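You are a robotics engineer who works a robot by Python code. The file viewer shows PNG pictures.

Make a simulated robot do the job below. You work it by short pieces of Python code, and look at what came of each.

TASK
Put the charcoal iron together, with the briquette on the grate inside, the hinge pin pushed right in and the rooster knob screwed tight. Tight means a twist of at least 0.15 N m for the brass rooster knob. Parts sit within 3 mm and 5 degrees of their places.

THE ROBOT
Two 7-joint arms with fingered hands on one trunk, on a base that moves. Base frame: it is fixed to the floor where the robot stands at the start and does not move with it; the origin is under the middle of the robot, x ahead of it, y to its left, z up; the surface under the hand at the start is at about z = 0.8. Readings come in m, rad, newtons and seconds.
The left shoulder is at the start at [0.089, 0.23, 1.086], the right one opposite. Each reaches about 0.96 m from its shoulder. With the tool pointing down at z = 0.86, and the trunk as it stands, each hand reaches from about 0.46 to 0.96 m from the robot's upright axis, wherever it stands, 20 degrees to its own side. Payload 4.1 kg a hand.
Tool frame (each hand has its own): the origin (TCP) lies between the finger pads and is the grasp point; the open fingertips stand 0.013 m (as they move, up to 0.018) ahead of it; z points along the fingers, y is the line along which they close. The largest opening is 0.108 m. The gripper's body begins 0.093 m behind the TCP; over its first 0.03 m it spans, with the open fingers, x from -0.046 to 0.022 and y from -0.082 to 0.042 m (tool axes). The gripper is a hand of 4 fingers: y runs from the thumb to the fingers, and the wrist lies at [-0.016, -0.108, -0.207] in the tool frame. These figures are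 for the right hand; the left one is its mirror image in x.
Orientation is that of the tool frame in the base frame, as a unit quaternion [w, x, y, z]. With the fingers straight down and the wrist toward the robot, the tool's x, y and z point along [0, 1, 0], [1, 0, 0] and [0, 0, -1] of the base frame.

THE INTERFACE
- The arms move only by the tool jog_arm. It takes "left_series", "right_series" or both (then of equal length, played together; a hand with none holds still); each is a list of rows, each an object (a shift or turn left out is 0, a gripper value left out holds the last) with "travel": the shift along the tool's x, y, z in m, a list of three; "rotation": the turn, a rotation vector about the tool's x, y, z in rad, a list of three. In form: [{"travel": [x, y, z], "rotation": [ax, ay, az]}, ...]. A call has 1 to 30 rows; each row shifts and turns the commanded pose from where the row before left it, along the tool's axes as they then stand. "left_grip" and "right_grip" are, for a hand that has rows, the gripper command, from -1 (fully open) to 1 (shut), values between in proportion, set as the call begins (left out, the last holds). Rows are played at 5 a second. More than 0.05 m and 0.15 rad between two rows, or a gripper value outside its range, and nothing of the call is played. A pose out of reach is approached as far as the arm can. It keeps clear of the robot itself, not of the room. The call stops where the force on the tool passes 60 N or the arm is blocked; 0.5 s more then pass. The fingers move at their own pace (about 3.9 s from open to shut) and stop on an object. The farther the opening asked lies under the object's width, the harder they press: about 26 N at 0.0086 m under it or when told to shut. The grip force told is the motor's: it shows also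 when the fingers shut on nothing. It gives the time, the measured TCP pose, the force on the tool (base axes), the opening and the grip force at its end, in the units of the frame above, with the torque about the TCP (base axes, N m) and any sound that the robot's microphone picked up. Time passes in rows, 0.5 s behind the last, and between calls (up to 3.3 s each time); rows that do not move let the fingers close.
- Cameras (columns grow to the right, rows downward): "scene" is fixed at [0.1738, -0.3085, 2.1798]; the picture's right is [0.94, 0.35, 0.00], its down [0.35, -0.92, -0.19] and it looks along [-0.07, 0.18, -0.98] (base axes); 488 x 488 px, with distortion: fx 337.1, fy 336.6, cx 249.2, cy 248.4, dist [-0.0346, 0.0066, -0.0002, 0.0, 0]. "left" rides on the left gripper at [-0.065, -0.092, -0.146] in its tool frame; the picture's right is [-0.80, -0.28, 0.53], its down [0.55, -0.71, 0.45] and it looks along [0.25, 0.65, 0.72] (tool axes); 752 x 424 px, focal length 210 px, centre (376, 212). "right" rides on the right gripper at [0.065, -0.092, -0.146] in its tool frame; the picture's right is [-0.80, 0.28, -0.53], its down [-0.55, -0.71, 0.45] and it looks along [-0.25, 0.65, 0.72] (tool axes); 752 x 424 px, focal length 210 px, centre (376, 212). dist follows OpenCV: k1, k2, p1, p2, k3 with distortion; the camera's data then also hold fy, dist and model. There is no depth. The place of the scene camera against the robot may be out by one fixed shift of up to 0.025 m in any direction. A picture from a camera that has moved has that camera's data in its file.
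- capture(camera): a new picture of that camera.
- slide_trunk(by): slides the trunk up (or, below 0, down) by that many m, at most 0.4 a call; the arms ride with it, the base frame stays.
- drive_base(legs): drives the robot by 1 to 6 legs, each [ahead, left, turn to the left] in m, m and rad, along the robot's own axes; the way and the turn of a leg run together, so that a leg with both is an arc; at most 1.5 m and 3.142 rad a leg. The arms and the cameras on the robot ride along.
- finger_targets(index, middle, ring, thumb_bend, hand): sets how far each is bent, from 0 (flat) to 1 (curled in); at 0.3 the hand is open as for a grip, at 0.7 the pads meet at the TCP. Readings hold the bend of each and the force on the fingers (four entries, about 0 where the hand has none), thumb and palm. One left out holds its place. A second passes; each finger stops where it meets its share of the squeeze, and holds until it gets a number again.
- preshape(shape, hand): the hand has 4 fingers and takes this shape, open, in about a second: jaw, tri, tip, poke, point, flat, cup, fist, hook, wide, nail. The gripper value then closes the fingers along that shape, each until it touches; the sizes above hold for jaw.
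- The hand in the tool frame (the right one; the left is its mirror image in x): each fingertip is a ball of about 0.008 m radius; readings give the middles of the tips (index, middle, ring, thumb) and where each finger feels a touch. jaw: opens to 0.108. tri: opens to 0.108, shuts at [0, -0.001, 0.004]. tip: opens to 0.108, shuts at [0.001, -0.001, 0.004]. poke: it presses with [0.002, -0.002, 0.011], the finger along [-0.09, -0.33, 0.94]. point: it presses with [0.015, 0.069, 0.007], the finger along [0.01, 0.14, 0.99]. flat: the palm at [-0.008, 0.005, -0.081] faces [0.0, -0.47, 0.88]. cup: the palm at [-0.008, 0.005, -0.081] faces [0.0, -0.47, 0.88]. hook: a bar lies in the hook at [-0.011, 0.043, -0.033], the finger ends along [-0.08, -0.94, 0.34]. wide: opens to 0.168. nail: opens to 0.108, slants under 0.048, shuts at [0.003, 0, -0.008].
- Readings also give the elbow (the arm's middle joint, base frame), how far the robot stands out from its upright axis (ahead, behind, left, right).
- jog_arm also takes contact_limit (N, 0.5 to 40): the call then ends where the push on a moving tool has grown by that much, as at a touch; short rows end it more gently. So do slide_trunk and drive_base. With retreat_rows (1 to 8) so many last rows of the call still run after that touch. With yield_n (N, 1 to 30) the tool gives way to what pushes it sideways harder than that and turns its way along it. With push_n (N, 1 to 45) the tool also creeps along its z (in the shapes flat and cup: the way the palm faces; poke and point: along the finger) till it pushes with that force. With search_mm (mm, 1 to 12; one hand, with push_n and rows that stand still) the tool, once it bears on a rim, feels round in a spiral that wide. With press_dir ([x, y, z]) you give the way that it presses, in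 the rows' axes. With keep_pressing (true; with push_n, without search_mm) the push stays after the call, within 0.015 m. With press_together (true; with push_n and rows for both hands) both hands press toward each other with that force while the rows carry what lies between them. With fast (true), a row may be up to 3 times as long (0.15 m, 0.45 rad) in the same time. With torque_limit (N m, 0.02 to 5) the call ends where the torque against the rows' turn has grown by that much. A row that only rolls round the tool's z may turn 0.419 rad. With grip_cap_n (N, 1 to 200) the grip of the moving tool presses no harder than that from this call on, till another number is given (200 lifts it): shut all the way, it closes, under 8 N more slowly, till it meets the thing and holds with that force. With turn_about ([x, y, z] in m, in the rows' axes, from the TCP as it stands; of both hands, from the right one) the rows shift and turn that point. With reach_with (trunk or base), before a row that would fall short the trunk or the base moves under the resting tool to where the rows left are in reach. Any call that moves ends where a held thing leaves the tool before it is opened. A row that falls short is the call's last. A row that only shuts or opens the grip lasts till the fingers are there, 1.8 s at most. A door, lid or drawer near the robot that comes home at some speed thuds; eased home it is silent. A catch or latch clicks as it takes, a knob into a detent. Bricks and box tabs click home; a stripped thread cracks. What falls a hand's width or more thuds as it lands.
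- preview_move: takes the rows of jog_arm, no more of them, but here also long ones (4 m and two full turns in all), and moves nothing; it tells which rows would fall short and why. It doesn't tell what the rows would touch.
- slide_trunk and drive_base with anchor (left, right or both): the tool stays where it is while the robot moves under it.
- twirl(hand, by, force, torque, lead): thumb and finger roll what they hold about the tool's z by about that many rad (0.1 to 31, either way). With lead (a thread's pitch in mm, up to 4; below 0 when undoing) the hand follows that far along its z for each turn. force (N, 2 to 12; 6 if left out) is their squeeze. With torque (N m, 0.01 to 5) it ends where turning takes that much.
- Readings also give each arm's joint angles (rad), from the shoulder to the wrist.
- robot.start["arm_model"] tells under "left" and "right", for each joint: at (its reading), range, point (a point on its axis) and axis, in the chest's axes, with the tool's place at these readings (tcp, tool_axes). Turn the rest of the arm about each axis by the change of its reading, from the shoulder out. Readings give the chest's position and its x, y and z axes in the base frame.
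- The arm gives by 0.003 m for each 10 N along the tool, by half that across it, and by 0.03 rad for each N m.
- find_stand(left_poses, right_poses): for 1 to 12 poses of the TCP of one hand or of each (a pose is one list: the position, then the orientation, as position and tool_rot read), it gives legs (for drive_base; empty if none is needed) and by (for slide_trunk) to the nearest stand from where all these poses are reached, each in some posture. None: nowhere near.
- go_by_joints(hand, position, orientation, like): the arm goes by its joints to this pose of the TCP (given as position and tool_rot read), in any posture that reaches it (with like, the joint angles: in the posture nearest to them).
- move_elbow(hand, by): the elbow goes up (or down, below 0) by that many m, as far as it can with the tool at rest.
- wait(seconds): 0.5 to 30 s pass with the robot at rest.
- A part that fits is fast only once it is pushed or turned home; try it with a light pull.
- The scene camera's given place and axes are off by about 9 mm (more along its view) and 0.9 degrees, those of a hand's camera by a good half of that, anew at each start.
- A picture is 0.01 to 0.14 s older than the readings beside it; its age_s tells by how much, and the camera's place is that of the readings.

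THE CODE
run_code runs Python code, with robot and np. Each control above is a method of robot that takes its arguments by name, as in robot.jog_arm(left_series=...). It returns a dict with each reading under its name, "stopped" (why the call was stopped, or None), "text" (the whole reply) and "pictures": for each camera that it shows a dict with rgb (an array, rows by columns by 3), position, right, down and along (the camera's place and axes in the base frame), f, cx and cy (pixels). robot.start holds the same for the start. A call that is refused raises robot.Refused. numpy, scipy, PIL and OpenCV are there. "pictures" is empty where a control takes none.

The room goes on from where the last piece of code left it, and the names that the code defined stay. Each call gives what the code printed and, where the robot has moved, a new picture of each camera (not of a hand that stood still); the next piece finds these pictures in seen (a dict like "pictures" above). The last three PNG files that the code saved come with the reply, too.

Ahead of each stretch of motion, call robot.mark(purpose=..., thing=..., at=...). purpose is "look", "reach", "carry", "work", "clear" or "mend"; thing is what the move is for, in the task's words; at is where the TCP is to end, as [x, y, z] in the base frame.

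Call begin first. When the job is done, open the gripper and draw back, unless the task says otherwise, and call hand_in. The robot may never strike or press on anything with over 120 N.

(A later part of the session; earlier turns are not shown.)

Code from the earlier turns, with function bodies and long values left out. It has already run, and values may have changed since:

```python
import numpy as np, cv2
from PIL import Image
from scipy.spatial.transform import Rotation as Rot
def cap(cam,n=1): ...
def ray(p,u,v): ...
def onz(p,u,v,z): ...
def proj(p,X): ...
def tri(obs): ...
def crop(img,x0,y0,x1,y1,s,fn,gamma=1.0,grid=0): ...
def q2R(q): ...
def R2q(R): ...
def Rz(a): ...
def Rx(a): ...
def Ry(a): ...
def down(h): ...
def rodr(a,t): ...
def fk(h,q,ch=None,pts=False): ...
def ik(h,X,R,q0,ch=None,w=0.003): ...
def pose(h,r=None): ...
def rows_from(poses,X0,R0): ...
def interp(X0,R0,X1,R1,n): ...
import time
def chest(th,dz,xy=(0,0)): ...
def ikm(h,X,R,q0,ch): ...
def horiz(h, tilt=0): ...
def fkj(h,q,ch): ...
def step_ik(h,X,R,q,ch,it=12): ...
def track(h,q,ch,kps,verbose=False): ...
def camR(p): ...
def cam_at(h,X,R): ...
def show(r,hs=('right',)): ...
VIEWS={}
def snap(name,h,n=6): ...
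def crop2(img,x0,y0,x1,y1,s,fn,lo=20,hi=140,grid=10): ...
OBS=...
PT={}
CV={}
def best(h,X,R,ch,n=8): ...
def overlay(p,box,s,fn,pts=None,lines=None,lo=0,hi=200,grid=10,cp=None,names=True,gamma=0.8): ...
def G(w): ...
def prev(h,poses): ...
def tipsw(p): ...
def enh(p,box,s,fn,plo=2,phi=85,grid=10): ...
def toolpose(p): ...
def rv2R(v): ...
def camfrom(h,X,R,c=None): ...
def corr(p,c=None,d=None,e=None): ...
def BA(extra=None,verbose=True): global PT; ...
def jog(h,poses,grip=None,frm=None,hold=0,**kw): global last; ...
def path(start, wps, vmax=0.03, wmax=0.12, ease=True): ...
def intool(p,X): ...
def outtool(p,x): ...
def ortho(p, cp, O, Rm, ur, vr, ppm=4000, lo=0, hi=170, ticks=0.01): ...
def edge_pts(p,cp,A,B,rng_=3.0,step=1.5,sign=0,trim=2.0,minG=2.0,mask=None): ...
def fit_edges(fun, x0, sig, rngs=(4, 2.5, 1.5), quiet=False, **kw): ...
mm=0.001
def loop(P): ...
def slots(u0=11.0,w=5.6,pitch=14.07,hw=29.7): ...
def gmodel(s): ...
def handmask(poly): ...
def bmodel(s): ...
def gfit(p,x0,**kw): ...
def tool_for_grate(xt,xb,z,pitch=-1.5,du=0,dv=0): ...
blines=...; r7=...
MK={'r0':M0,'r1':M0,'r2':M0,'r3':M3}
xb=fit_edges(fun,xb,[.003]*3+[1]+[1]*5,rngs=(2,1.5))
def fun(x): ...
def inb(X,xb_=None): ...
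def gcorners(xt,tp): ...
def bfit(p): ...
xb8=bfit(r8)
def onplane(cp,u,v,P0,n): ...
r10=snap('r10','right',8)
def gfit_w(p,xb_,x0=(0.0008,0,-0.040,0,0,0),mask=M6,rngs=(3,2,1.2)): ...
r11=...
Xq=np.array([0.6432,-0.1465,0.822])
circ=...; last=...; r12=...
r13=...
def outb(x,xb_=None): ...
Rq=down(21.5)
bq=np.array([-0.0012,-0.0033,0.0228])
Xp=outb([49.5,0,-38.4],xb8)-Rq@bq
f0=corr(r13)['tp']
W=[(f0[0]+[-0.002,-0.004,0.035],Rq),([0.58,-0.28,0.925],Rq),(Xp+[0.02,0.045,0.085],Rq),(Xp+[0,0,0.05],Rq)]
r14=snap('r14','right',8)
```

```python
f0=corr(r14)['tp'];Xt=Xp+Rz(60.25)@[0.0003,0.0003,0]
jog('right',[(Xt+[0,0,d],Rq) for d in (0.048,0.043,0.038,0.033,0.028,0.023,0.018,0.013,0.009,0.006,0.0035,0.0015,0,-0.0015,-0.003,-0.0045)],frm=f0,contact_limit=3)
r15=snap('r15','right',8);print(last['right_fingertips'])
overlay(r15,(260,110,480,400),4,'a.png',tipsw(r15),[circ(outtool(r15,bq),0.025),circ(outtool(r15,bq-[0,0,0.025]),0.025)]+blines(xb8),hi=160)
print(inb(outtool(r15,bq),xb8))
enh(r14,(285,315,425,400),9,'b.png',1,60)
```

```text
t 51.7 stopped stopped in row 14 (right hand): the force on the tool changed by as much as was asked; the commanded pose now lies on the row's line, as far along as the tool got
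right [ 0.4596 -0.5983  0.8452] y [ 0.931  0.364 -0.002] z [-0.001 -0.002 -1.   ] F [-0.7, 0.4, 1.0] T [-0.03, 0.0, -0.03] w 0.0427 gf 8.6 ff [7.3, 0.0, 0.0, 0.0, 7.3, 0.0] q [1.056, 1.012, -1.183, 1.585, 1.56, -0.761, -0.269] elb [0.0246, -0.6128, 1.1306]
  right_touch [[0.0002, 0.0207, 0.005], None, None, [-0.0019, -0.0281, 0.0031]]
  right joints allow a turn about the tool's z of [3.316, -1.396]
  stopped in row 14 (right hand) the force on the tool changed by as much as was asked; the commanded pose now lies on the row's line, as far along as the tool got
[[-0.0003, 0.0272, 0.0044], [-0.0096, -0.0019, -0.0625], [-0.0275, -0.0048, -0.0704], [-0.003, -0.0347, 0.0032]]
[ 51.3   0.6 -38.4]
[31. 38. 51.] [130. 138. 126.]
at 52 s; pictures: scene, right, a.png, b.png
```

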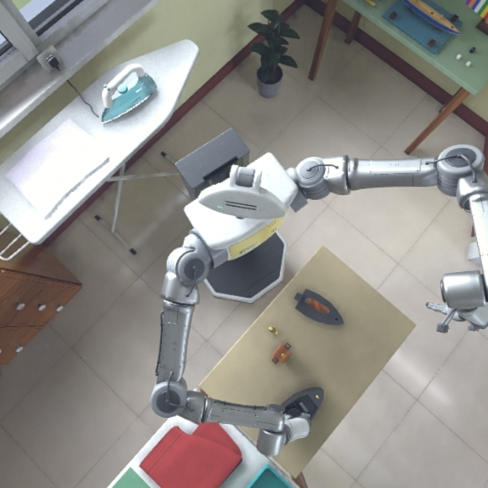

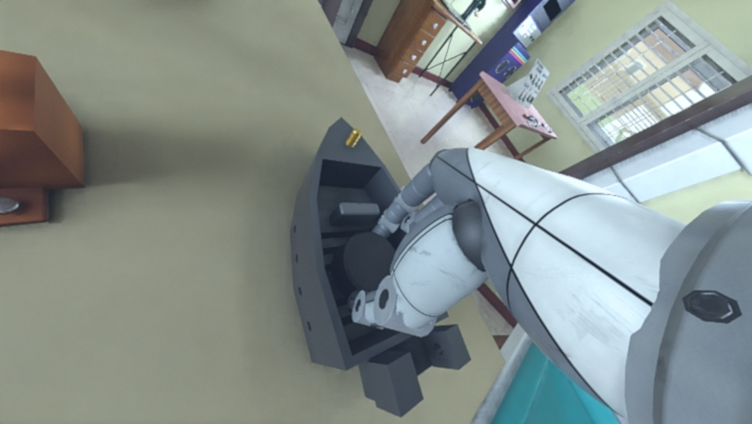

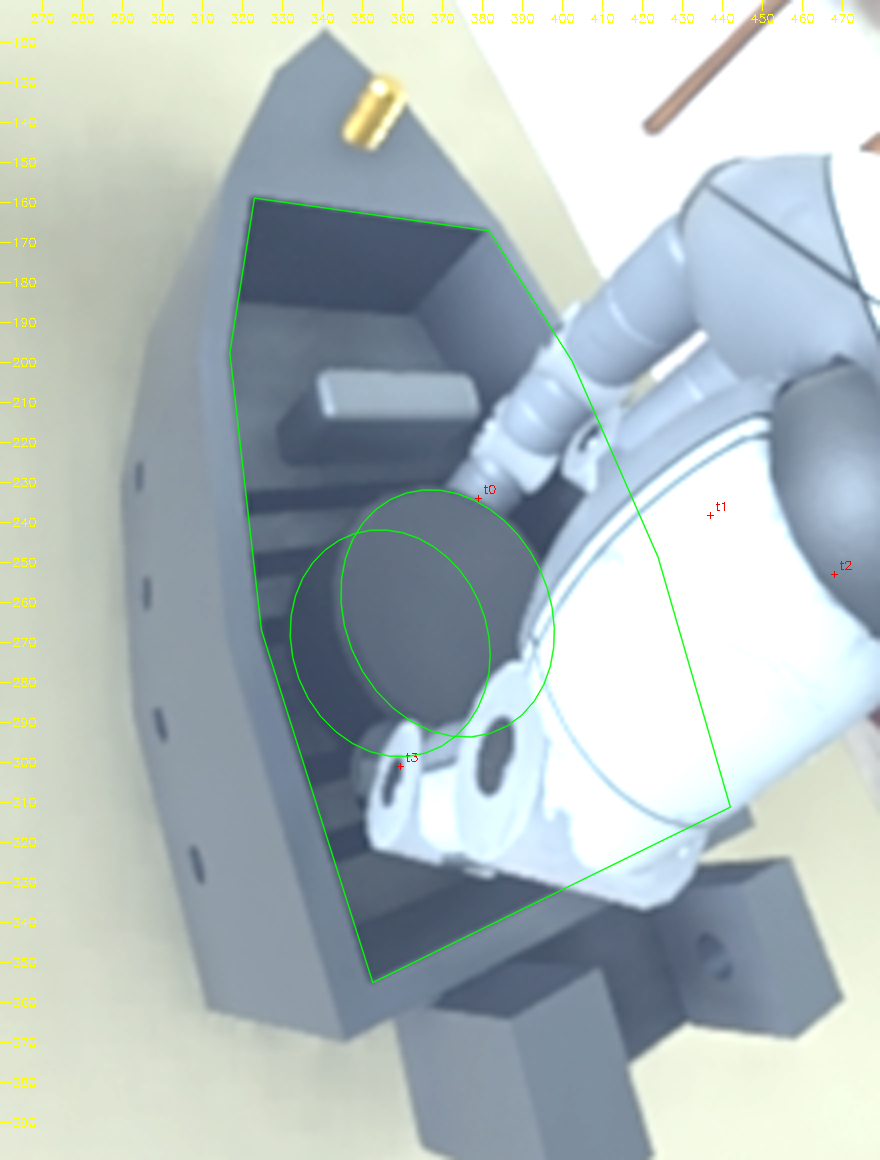

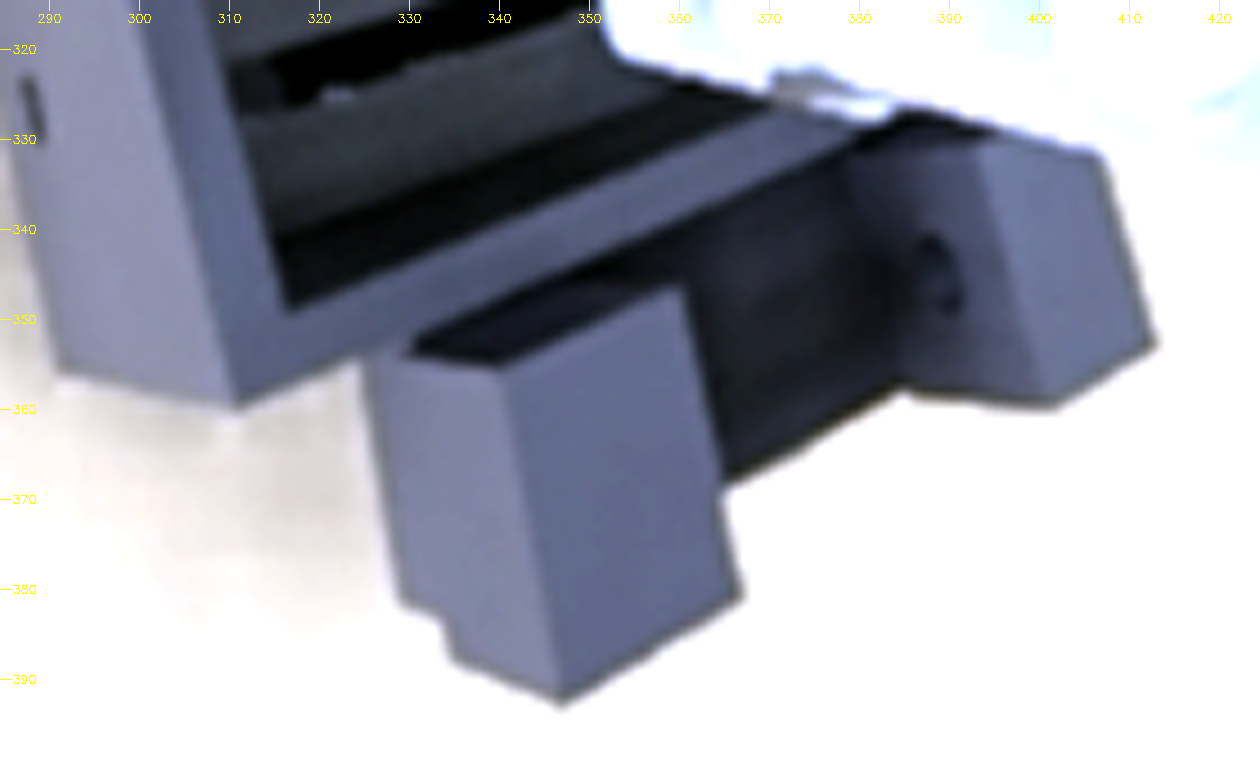

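```python
robot.mark(purpose='clear',thing='briquette',at=[0.458,-0.60,0.90])
X0,R0=pose('right');X1=X0+Rz(60.25)@[-0.0018,0.0006,0]
jog('right',[(X1,R0)],G(0.060),hold=2)
print(last['right_fingertips'])
if max(last['right_finger forces'])<1.0:
    X0,R0=pose('right')
    jog('right',[(X0+[0,0,d],R0) for d in (0.005,0.015,0.03,0.047,0.06)])
r16=snap('r16','right',8)
overlay(r16,(260,140,460,400),5,'a.png',{},[circ(outb([49.8,0,-38.4],xb8),0.025),circ(outb([49.8,0,-13.4],xb8),0.025)]+blines(xb8),hi=130)
```

```text
t 52.8 stopped None
right [ 0.4566 -0.5981  0.8447] y [ 0.931  0.364 -0.002] z [-0.001 -0.002 -1.   ] F [-0.2, -0.1, 0.4] T [0.01, 0.0, 0.03] w 0.0602 gf 0.1 ff [0.0, 0.0, 0.0, 0.0, 0.0, 0.1] q [1.052, 1.016, -1.18, 1.585, 1.566, -0.761, -0.274] elb [0.0244, -0.6156, 1.1274]
  left_mean force [0.25, -0.37, -0.02]
  right_mean force [0.08, 0.07, 0.34]
  right joints allow a turn about the tool's z of [3.316, -1.396]
[[-0.0004, 0.0366, 0.0057], [-0.0091, -0.0045, -0.058], [-0.0263, -0.0071, -0.0655], [-0.0043, -0.0412, 0.0031]]
t 54.3 stopped None
right [ 0.4575 -0.6     0.903 ] y [0.931 0.364 0.001] z [ 0.002 -0.001 -1.   ] F [0.0, 0.4, -0.2] T [0.02, 0.01, 0.02] w 0.0628 gf 0.0 ff [0.0, 0.1, 0.0, 0.1, 0.0, 0.1] q [1.112, 1.066, -1.138, 1.641, 1.602, -0.841, -0.237] elb [0.0188, -0.6214, 1.1545]
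  right joints allow a turn about the tool's z of [3.142, -1.571]
at 54 s; pictures: scene, right, a.png
```

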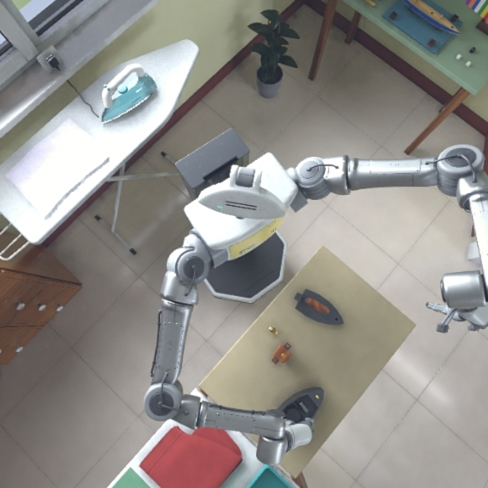

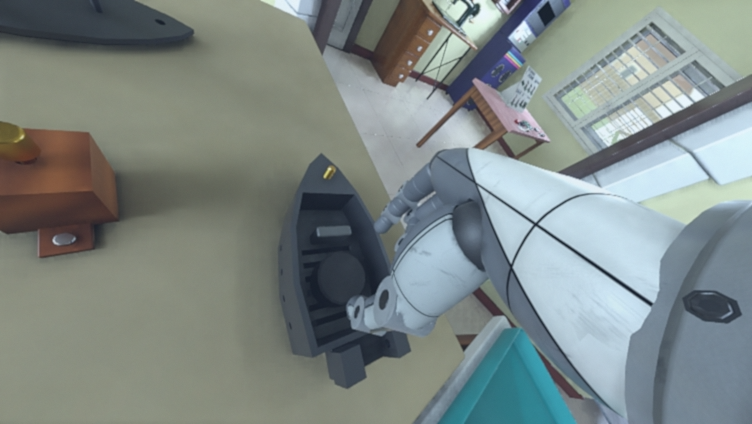

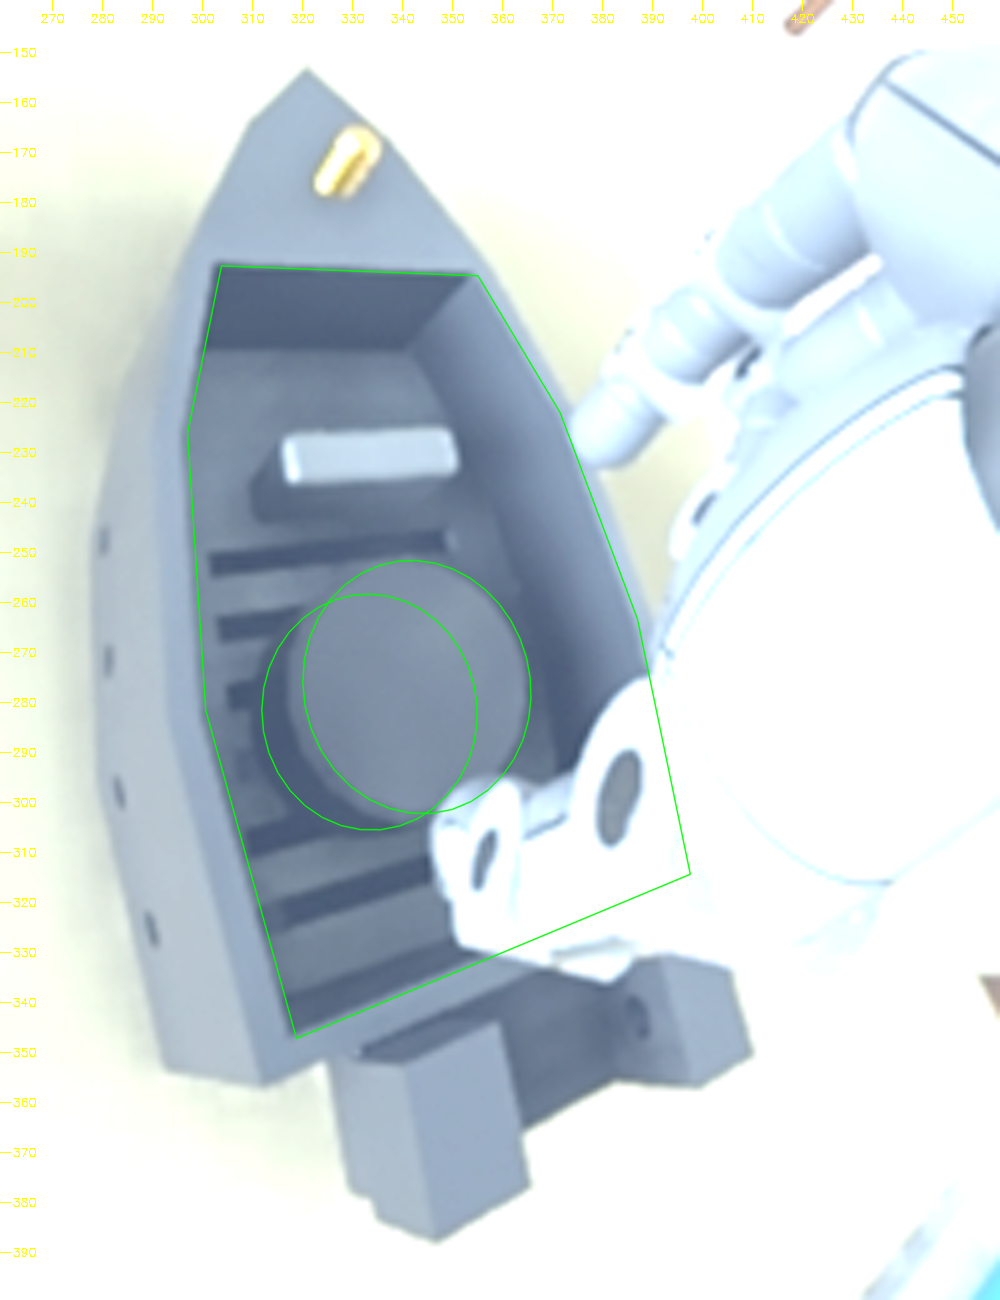

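```python
enh(r15,(335,305,480,424),9,'a.png',1,62)
overlay(r11,(160,10,330,135),8,'b.png',{k:PT[k] for k in ('lhole','ltip','lRR','lRL')},hi=150)
overlay(r10,(170,0,345,105),8,'c.png',{k:PT[k] for k in ('lhole','ltip','lRR','lRL')},hi=150)
```

```text
[32. 39. 52.] [135. 144. 134.]
at 54 s; pictures: a.png, b.png, c.png
```

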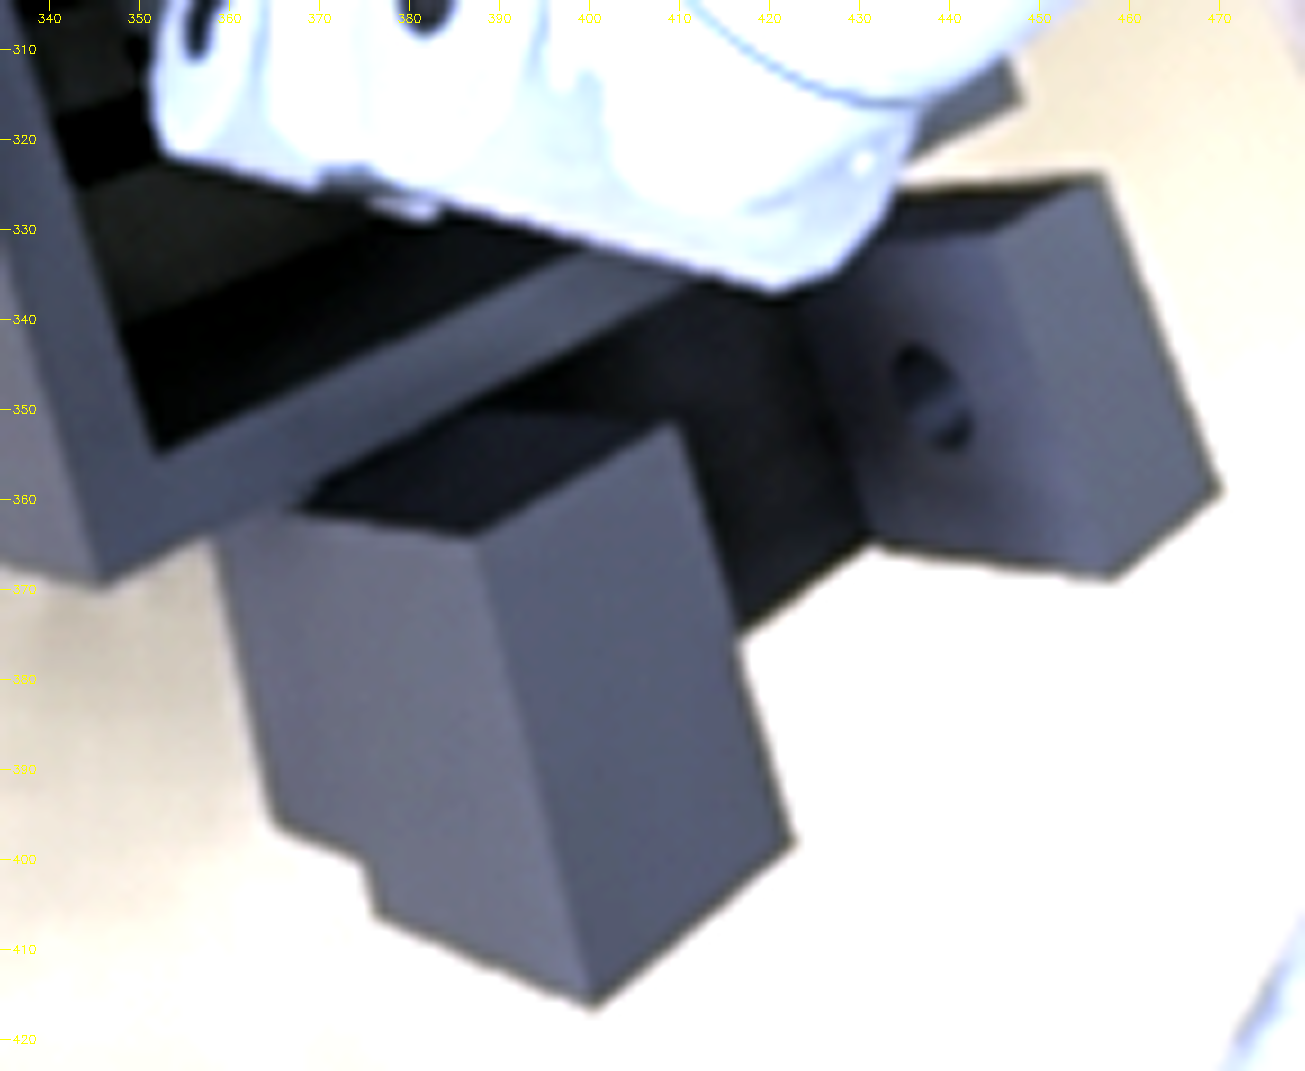

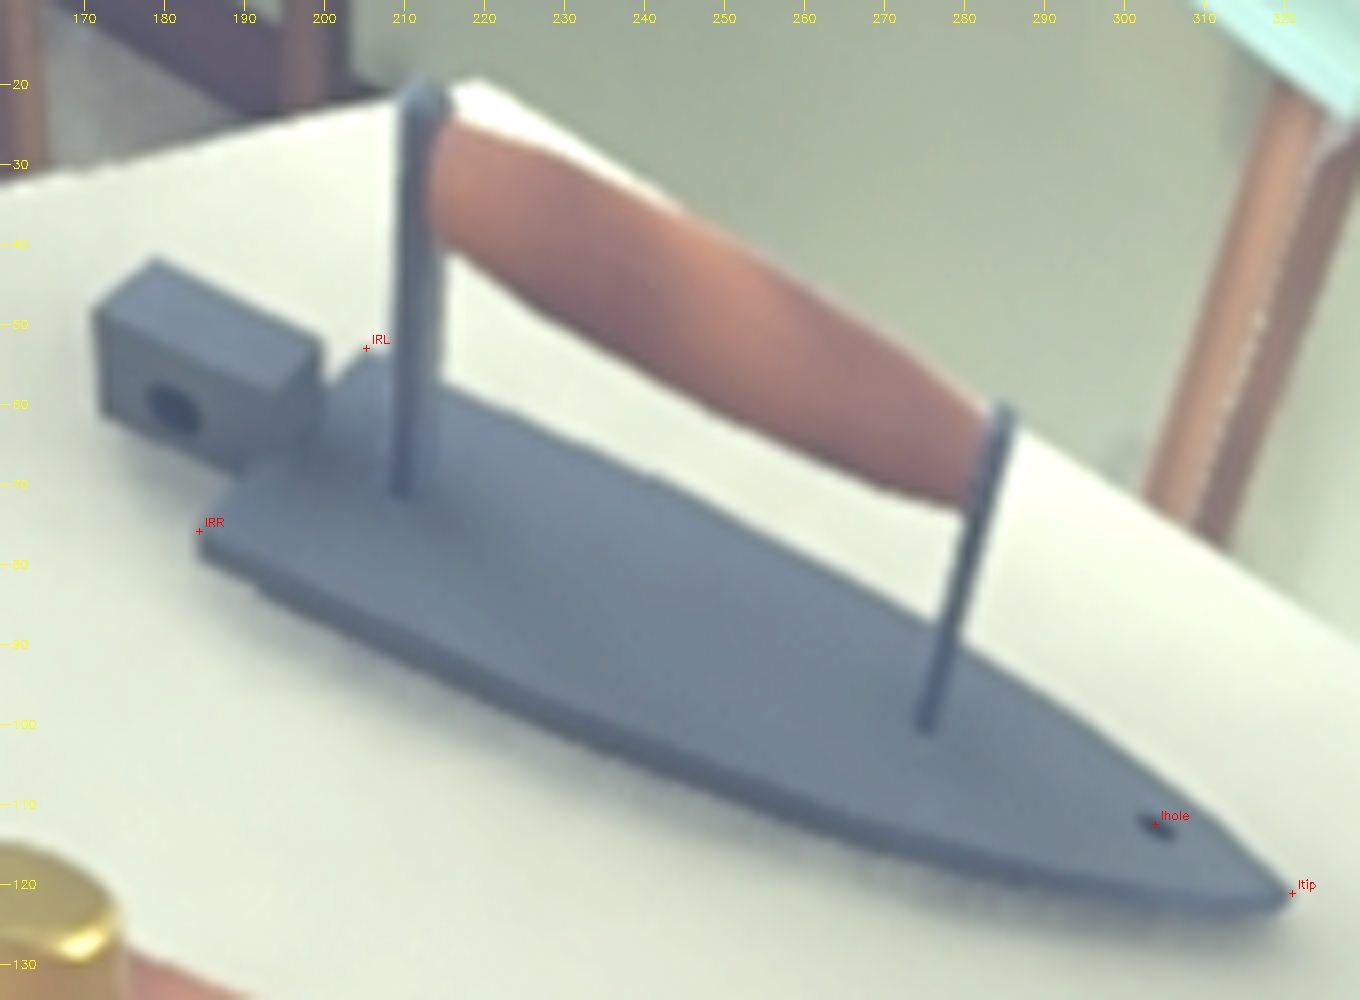

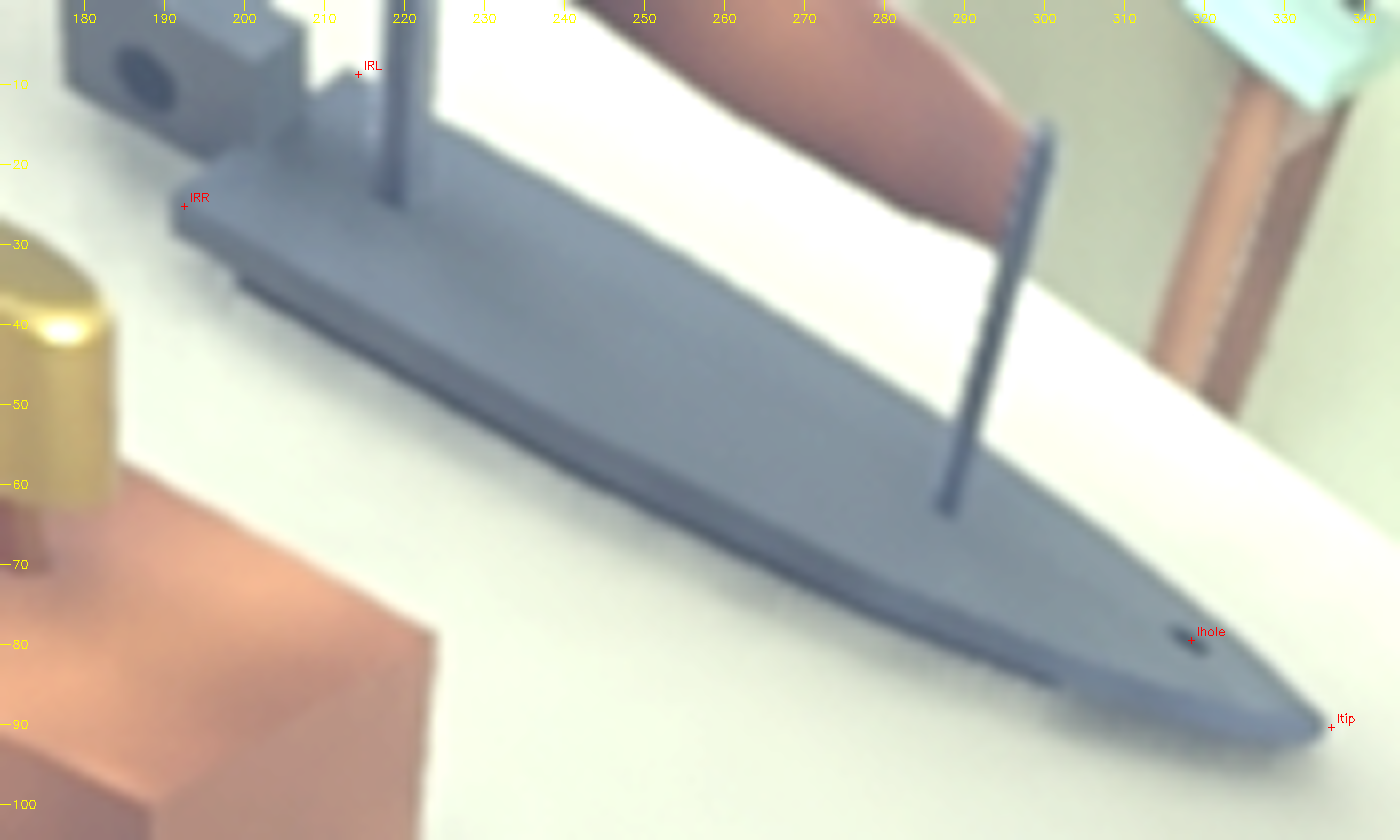

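```python
OBS['r15']={'oRL':(345.6,370.1),'iRL':(352.1,355.4),'oRR':(448.7,315.7),'LOF':(387.2,364.5),'LIF':(409.5,351.2),'LIR':(423.4,398.2),'LOR':(400.5,417.3),'RIF':(445.3,330.4),'ROR':(470.8,359.1),'RIR':(458.4,369.5),'holeIn':(438.2,348.7),'btip':(340.5,116.3),'iFL':(322.3,158.8),'iFR':(381.3,167),'studtop':(356.8,132),'oRLb':(311.3,361.8)}
OBS['r14']={'oRL':(310.8,360.3),'iRL':(316.4,349.3),'oRLb':(290.8,356.2),'LOF':(340.2,355.6),'LIF':(360.2,346.4),'LIR':(367.4,381.2),'LOR':(346.8,393.5),'RIF':(392.5,330.8),'ROR':(413.5,352.9),'RIR':(401.8,360.3),'holeIn':(388.8,345.2),'btip':(320.3,148.7),'iFL':(301.7,189.1),'iFR':(355.1,191.9),'studtop':(331.7,164.7)}
OBS['r11']={'uRR':(170.9,48.4),'uRL':(179.1,41.6),'uFL':(200.1,52.4),'uFR':(193,58.8),'uRRb':(171.9,61.4),'uhole':(181.4,60.5),'lRR':(184.1,76.1),'lRL':(205.5,53.3),'lhole':(304,112.9),'ltip':(321.1,121),'postR':(213,20.5),'postF':(285,60.8),'iFL':(328.6,241.7),'iFR':(379.6,267.3)}
OBS['r1'].update({'uRL':(194.8,65.5),'uRR':(195.3,75.7),'uRRb':(195.8,84.5),'uhole':(203,83),'postR':(222.7,49.5),'postF':(279.5,69.7)})
OBS['r0']['postF']=(76.5,166.5)
OBS['r7'].update({'uhole':(199.9,18.7),'uRRb':(191.5,19.5),'uRR':(189.5,5.1),'uFL':(217.9,7.7),'uFR':(211.5,16.5),'postF':(303.5,16.9),'oRR':(349.5,420),'LIF':(272,411)})
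del OBS['r1']['LORb']
BA(verbose=False)
def fun(x):
    o=[];R=Rz(x[3])
    for v in MK: o+=[(VIEWS[v],CV[v],x[:3]+R@A,x[:3]+R@B,{'mask':MK[v],'sign':-1}) for A,B in bmodel(x[4:])]
    o+=[(r7,CV['r7'],x[:3]+R@A,x[:3]+R@B,{'sign':-1}) for A,B in bmodel(x[4:])[:2]]
    for v in ('r14','r15'):o+=[(VIEWS[v],CV[v],x[:3]+R@A,x[:3]+R@B,{'sign':-1}) for A,B in bmodel(x[4:])[:4]]
    return o
xb=fit_edges(fun,xb,[.003]*3+[1]+[1]*5,rngs=(2,1.5),quiet=True);BS=xb[4:];print(xb)
for n in ('oRL','oRR','oRLb','btip','LOF','LIF','LOR','LIR','RIF','RIR','ROR','holeIn','studtop'):print(n,inb(PT[n]))
vv=Rz(xb[3])@[0,1,0];uu=Rz(xb[3])@[1,0,0]
for v in ('r14','r15'):
    print(v,'hole on inner face',[inb(onplane(CV[v],*OBS[v]['holeIn'],outb([0,w,0]),vv)) for w in (-15.5,-16)], 'top',[inb(onz(CV[v],*OBS[v][n],xb[2]+0.018)) for n in ('LOF','LIF','LOR','LIR','RIF','RIR','ROR')])
m=(PT['lRR']+PT['lRL'])/2;d=PT['ltip']-m;hl=np.degrees(np.arctan2(d[1],d[0]));xl=np.r_[m+Rz(hl)@[0.0045,0,0],hl];xl[2]=0.8065;print(xl)
for n in ('lRR','lRL','ltip','lhole','uRR','uRL','uFL','uFR','uRRb','uhole','postR','postF'):print(n,inb(PT[n],xl))
RS=Rz(hl)@np.array([[1,0,0],[0,0,-1],[0,1,0.]])
Image.fromarray(np.vstack([ortho(VIEWS[v],CV[v],xl[:3],RS,(-0.045,0.205),(-0.02,0.10),lo=15,hi=150) for v in ('r1','r11','r0')])).save('a.png')
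```

```text
right [ 0.0043 -0.0021  0.0094 -0.0004 -0.0047 -0.0016  0.0001] +- [0.0005 0.0005 0.0008 0.0016 0.0015 0.0017 0.0016]
left [ 0.0027  0.0023  0.0012 -0.0117  0.0071 -0.0016 -0.0013] +- [0.0025 0.0025 0.0025 0.0047 0.0047 0.0041 0.0031]
scene [-0.0067  0.0022 -0.0074  0.0044  0.0009  0.0035 -0.0004] +- [0.0092 0.0096 0.006  0.0072 0.0064 0.0033 0.0029]
epochs [[ 0.0007  0.0003 -0.0009]] [[0.0007 0.0006 0.0011]]
r0 rms 0.25 [-0.1  0.1  0.1 -0.1  1.5  0.7] []
r1 rms 0.23 [-0.1 -0.1 -0.1  0.3  0.2 -0.4] []
s0 rms 0.25 [ 0.  0.  0.  0. -0. -0.] []
l0 rms 0.1 [ 0.2  0.  -0.1  0.  -0.5  0.1] []
r4 rms 0.21 [ 0.2 -0.  -0.3 -0.6 -0.3  0.8] []
r3 rms 0.28 [-0.1  0.4  0.6  0.7  0.2  0.3] [('gRR', [0.4, -0.9])]
r2 rms 0.24 [ 0.1  0.1  0.1  0.5 -0.4 -0.6] []
l2 rms 0.27 [-0.2 -0.   0.  -0.1  0.8 -0.1] []
r7 rms 0.18 [-0.8 -0.7  0.2 -0.1 -0.5 -0.7] []
r15 rms 0.12 [ 0.3  0.1 -0.1  0.2 -0.4 -0.6] []
r14 rms 0.2 [ 0.5 -0.2 -0.7 -0.5 -0.1  0.1] []
r11 rms 0.1 [-0.2  0.3  0.1 -0.   0.1  0.6] []
tips [[1.1, -0.6], [-0.1, 0.5], [0.2, 0.2], [-0.3, 0.3]]
[  0.4315  -0.644    0.8608  60.2671  40.8449  46.8235  42.5356  30.6364 137.2143]
oRL [-4.8 45.9 -0.2]
oRR [ -4.6 -45.9   0.4]
oRLb [ -4.8  45.9 -59.4]
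btip [193.5   0.4   0.3]
LOF [-6.4 31.7 18.6]
LIF [-6.2 16.3 19.5]
LOR [-27.9  32.   18.6]
LIR [-28.2  15.3  17.8]
RIF [ -5.7 -13.8  21.4]
RIR [-28.4 -17.4  17.5]
ROR [-27.5 -29.5  19.3]
holeIn [-16.8 -15.3   8.5]
studtop [160.7  -1.1  14.1]
r14 hole on inner face [array([-16.9, -15.5,   8.2]), array([-17.1, -16. ,   7.4])] top [array([-6.5, 31.4, 18. ]), array([-6.7, 15.2, 18. ]), array([-28. ,  31.8,  18. ]), array([-28.1,  15.7,  18. ]), array([ -6.5, -16.2,  18. ]), array([-28. , -17.1,  18. ]), array([-27.8, -30.5,  18. ])]
r15 hole on inner face [array([-16.7, -15.5,   8.4]), array([-16.9, -16. ,   7.9])] top [array([-6.6, 31.3, 18. ]), array([-6.6, 15.2, 18. ]), array([-28.2,  31.5,  18. ]), array([-28.1,  15.3,  18. ]), array([ -6.7, -17.6,  18. ]), array([-28.2, -16.7,  18. ]), array([-28.2, -31. ,  18. ])]
[ 0.3436 -0.1782  0.8065 -9.7231]
lRR [ -4.5 -45.4   4.1]
lRL [-4.5 45.4  4.4]
ltip [194.6   0.    5.1]
lhole [159.8  -0.6   6.4]
uRR [-27.3 -15.2  17.9]
uRL [-27.5  13.   18.2]
uFL [-3.  13.2 17.4]
uFR [ -4.2 -11.9  15.9]
uRRb [-27.6 -14.8  -0.3]
uhole [-16.8 -15.6   7.5]
postR [13.7  0.6 73.5]
postF [107.5  -4.4  75.8]
at 54 s; pictures: a.png
```

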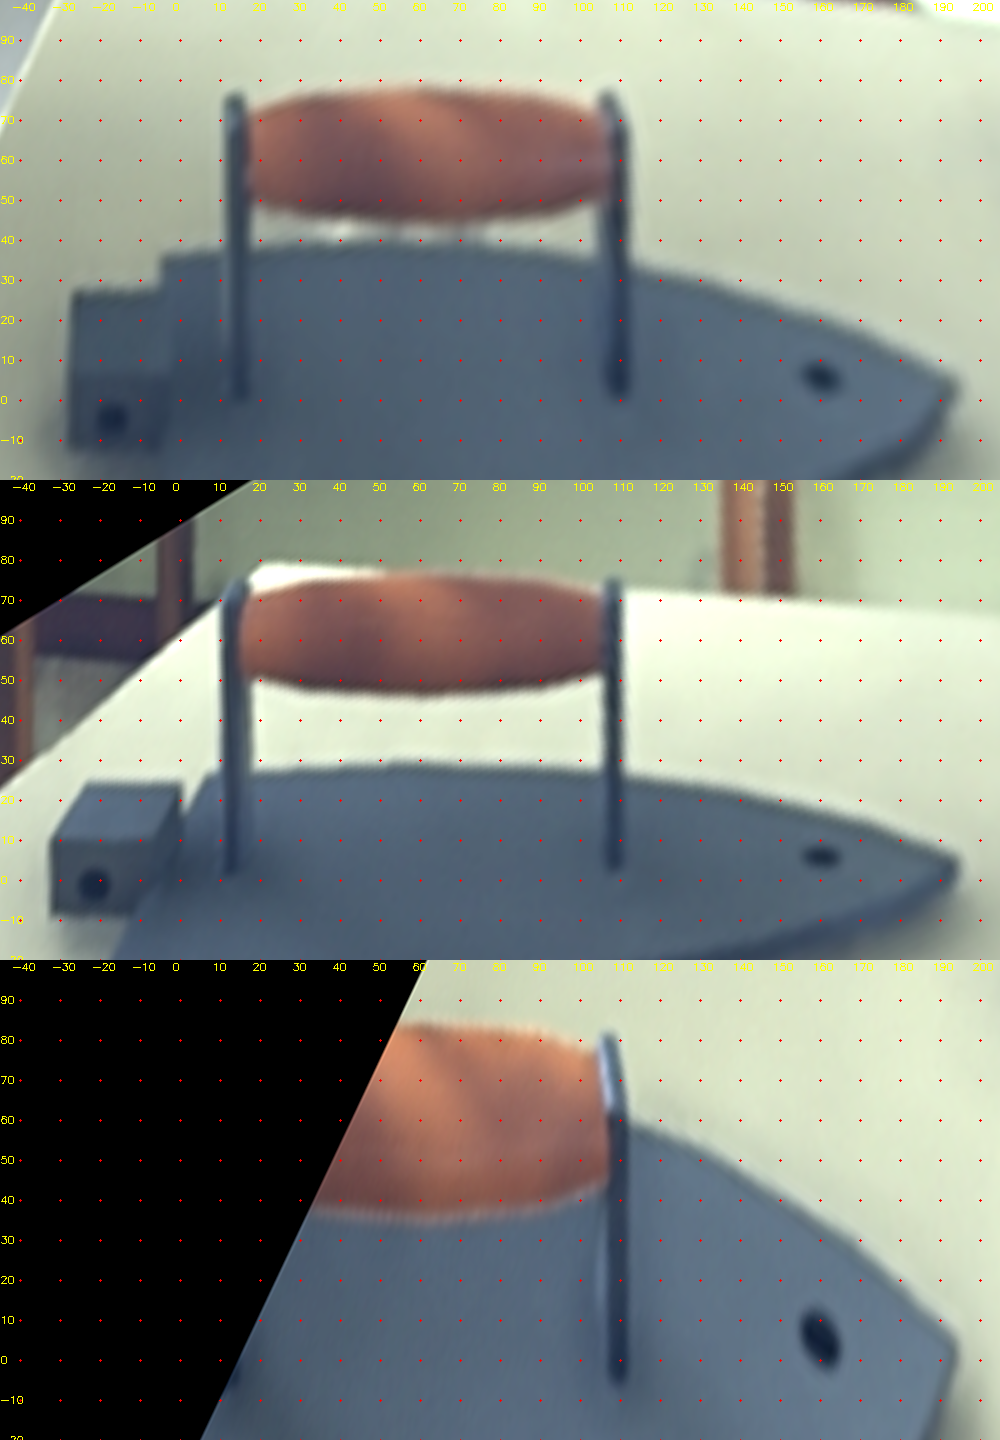

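```python
SEED={'right':[np.array([1.1,0.9,-1.1,1.5,1.7,-1.2,-0.6]),np.array([0.5,0.8,-0.7,2.0,1.2,-1.2,-1.3]),np.array([1.2,0.7,-1.3,1.7,0.7,-1.4,1.7]),np.array([1.6,1.3,-1.5,1.6,2.2,-1.4,-1.9])],
'left':[np.array([1.75,0.7,-1.6,1.6,-1.9,1.0,-2.0]),np.array([1.1,0.9,-1.1,1.5,-1.5,1.2,0.0]),np.array([1.1,0.9,-1.1,1.5,-0.9,1.2,-1.3])]}
def best2(h,X,R,ch):
    b=None
    for q0 in SEED[h]:
        q,e,m,j,P=step_ik(h,np.array(X),R,q0,ch,25)
        if e<0.001 and (q[5]<0)==(h=='right') and (b is None or m>b[0]): b=(m,j,q,P)
        if b is not None and b[0]>0.35: break
    return b
HB=xb[3];Xpin=np.array([0.3415,-0.4092,0.866]);Xroo=np.array([0.277,-0.335,0.83]);Xst=outb([160,0,35])
KP=[('right','pk60',Xpin,down(60)@Ry(-60)),('right','pk120',Xpin,down(120)@Ry(-60)),('right','pk160',Xpin,down(160)@Ry(-60)),
('right','in30',outb([-17,-105,8]),down(HB)@Ry(30)),('right','sq',outb([-17,-10,12]),down(HB-90)),('right','roo',Xroo,down(78))]+[('right','st%d'%a,Xst,down(a)) for a in (130,60,-20,-70)]+[
('left','l1',[0.41,-0.19,0.868],down(-99.7)),('left','l2',outb([66,0,61]),down(HB-90))]
t=time.time()
for xy in ((-0.03,-0.2),(0.04,-0.23),(0.10,-0.25)):
  for th in (-34,-15,5):
    ch=chest(th,0.13,xy);o=[]
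    for h,n,X,R in KP:
        b=best2(h,X,R,ch);o.append(f'{n}:X' if b is None else f'{n}:{b[0]:.2f}j{b[1]}')
    print(xy,th,' '.join(o))
print(time.time()-t)
pl=lambda X,R:[float(v) for v in X]+R2q(R)
for sel in ([3,4],[1,3,4,5,6,7,8]):
    r=robot.find_stand(right_poses=[pl(KP[i][2],KP[i][3]) for i in sel]);print(r['text'])
```

```text
(-0.03, -0.2) -34 pk60:0.17j4 pk120:0.25j4 pk160:0.46j7 in30:X sq:0.50j4 roo:0.17j4 st130:0.33j6 st60:0.89j4 st-20:0.60j4 st-70:0.42j6 l1:0.24j4 l2:0.83j6
(-0.03, -0.2) -15 pk60:0.03j4 pk120:0.05j4 pk160:0.46j4 in30:0.30j6 sq:0.30j4 roo:X st130:0.46j6 st60:0.56j4 st-20:0.32j4 st-70:0.35j6 l1:0.37j7 l2:0.49j2
(-0.03, -0.2) 5 pk60:X pk120:0.22j4 pk160:0.29j4 in30:0.44j6 sq:0.12j4 roo:X st130:0.55j6 st60:0.34j4 st-20:0.12j6 st-70:0.16j6 l1:0.54j7 l2:0.07j2
(0.04, -0.23) -34 pk60:0.06j4 pk120:0.05j4 pk160:0.46j4 in30:0.35j6 sq:0.25j4 roo:0.02j4 st130:0.48j6 st60:0.57j4 st-20:0.36j4 st-70:0.34j7 l1:0.05j4 l2:0.75j6
(0.04, -0.23) -15 pk60:X pk120:0.21j4 pk160:0.22j4 in30:0.51j6 sq:0.08j4 roo:X st130:0.57j6 st60:0.31j4 st-20:0.10j4 st-70:0.18j7 l1:0.22j4 l2:0.51j2
(0.04, -0.23) 5 pk60:X pk120:0.10j4 pk160:0.07j4 in30:0.47j5 sq:X roo:X st130:0.44j4 st60:0.10j4 st-20:X st-70:X l1:0.39j7 l2:0.16j2
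(0.1, -0.25) -34 pk60:0.00j4 pk120:X pk160:0.26j4 in30:0.50j6 sq:0.13j4 roo:X st130:0.57j6 st60:0.36j4 st-20:0.17j4 st-70:0.21j7 l1:X l2:0.64j4
(0.1, -0.25) -15 pk60:X pk120:0.10j4 pk160:0.04j4 in30:0.62j6 sq:X roo:X st130:0.48j4 st60:0.11j4 st-20:X st-70:X l1:0.05j4 l2:0.47j2
(0.1, -0.25) 5 pk60:X pk120:0.03j4 pk160:X in30:0.62j6 sq:X roo:X st130:0.23j4 st60:X st-20:X st-70:X l1:0.27j7 l2:0.17j2
4.083643198013306
legs: [[0.225, -0.15, 0.0], [0.0, 0.0, 0.262]]
by: -0.1
legs: [[0.225, -0.15, 0.0]]
by: -0.1
at 54 s; pictures: scene
```

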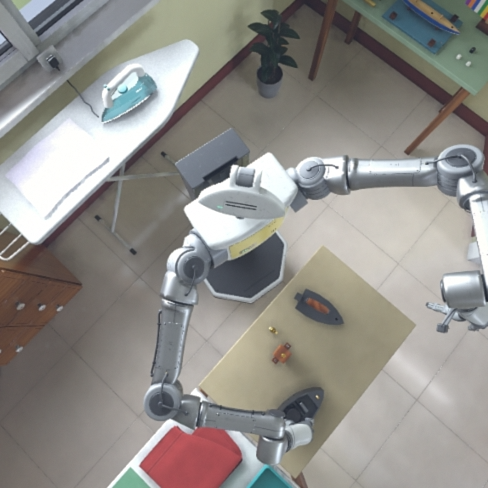

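```python
def resample(start,P,n):
    Q=[start]+P;out=[]
    for t in np.arange(1,n+1)/n*len(P):
        i=min(int(t),len(P)-1);s=t-i;out.append((Q[i][0]+(Q[i+1][0]-Q[i][0])*s,Q[i][1]@rv2R(Rot.from_matrix(Q[i][1].T@Q[i+1][1]).as_rotvec()*s)))
    return out
def both(PL,PR,fl=None,fr=None,preview=False,**kw):
    global last
    fl=fl or pose('left');fr=fr or pose('right');n=max(len(PL),len(PR))
    a=dict(left_series=rows_from(resample(fl,PL,n),*fl),right_series=rows_from(resample(fr,PR,n),*fr))
    if preview:
        t=robot.preview_move(**a)['text'];print(n,t);return 'every row is in reach' in t
    last=robot.jog_arm(**a,**kw);show(last,('left','right'));return last
Xl=outb([64,0,62.5],xl);Rl=down(xl[3]-90);print(Xl)
Rpk=down(60)@Ry(-60);pinch=np.array([0.0005,0,0.004]);Xpk=np.array([PT['pintop'][0],PT['pintop'][1],0.867])-Rpk@pinch;print(Xpk,PT['pintop'])
WL1=[([0.50,-0.14,1.07],down(-58))];WL2=[(Xl+[0.005,0.003,0.09],down(-95)),(Xl+[0,0,0.05],Rl)]
WR1=[([0.42,-0.575,0.935],down(30)@Ry(-8)),([0.345,-0.49,0.945],down(45)@Ry(-32))];WR2=[(Xpk-Rpk[:,2]*0.042+[0,-0.008,0.02],down(58)@Ry(-56)),(Xpk-Rpk[:,2]*0.03,Rpk)]
both(path(pose('left'),WL1+WL2+[(Xl,Rl)],0.035),path(pose('right'),WR1+WR2+[(Xpk,Rpk)],0.035),preview=True)
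```

```text
[ 0.4067 -0.189   0.869 ]
[ 0.3384 -0.4077  0.8694] [ 0.3412 -0.4093  0.8749]
19 every row is in reach
left fingertips at the last pose, as now bent (base frame): [[0.386, -0.247, 0.866], [0.404, -0.251, 0.866], [0.422, -0.254, 0.87], [0.422, -0.129, 0.868]]
right fingertips at the last pose, as now bent (base frame): [[0.359, -0.377, 0.87], [0.3, -0.391, 0.906], [0.299, -0.396, 0.926], [0.322, -0.443, 0.874]]
at 54 s; pictures: scene
```

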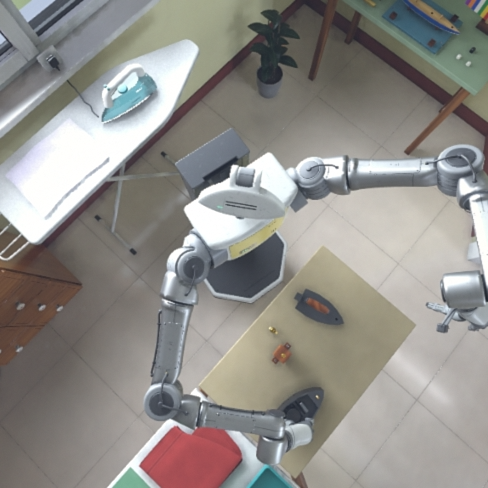

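```python
robot.mark(purpose='reach',thing='lid (left hand) and hinge pin (right hand)',at=Xl.tolist())
both(path(pose('left'),WL1,0.035),path(pose('right'),WR1,0.035),left_grip=G(0.062),right_grip=G(0.038),grip_cap_n=200)
l3=snap('l3','left',8);r17=snap('r17','right',8)
if not last['stopped']:
    fl=corr(l3)['tp'];fr=corr(r17)['tp']
    both(path(fl,WL2,0.03),path(fr,WR2,0.03),fl,fr)
    l4=snap('l4','left',8);r18=snap('r18','right',8)
    overlay(l3,(300,60,752,424),3,'a.png',PT,hi=230)
    overlay(l4,(300,60,752,424),3,'b.png',{**PT,**tipsw(l4)},hi=230)
    overlay(r18,(270,170,450,340),6,'c.png',{**PT,**tipsw(r18)})
```

```text
t 57.7 stopped None
left [ 0.4987 -0.1384  1.0714] y [ 0.531 -0.848 -0.001] z [ 0.001  0.002 -1.   ] F [0.4, -0.6, 0.3] T [0.01, 0.01, -0.01] w 0.0612 gf 0.1 ff [0.0, 0.0, 0.1, 0.1, 0.0, 0.1] q [1.585, 1.375, -1.269, 2.236, -1.756, 1.093, -2.232] elb [0.5489, 0.2793, 1.3157]
right [ 0.3434 -0.4893  0.9483] y [0.705 0.709 0.003] z [ 0.374 -0.369 -0.851] F [-1.0, 0.3, -0.1] T [0.04, 0.0, -0.02] w 0.0386 gf 0.0 ff [0.1, 0.1, 0.0, 0.0, 0.0, 0.0] q [0.82, 1.375, -1.079, 2.414, 0.78, -0.709, -0.058] elb [-0.1177, -0.6201, 1.164]
  left joints allow a turn about the tool's z of [0.349, -5.76]
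  right joints allow a turn about the tool's z of [2.793, -4.189]
t 60.1 stopped None
left [ 0.4064 -0.1905  0.9178] y [-0.169 -0.986  0.006] z [-0.001 -0.006 -1.   ] F [0.3, -0.1, 0.1] T [-0.01, 0.0, -0.01] w 0.0612 gf 0.0 ff [0.0, 0.1, 0.0, 0.0, 0.1, 0.1] q [1.333, 1.096, -1.428, 2.175, -1.854, 0.716, -2.831] elb [0.5865, 0.2032, 1.2155]
right [ 0.3153 -0.3972  0.8859] y [0.501 0.865 0.001] z [ 0.749 -0.433 -0.502] F [0.6, -0.5, 0.5] T [0.02, 0.02, 0.0] w 0.0386 gf 0.1 ff [0.1, 0.0, 0.0, 0.0, 0.0, 0.0] q [0.707, 1.293, -1.55, 2.353, -0.717, -0.567, 0.529] elb [-0.1247, -0.6169, 1.1102]
  left joints allow a turn about the tool's z of [0.0, -5.934]
  right joints allow a turn about the tool's z of [3.316, -1.222]
at 60 s; pictures: scene, right, left, a.png, b.png, c.png
```

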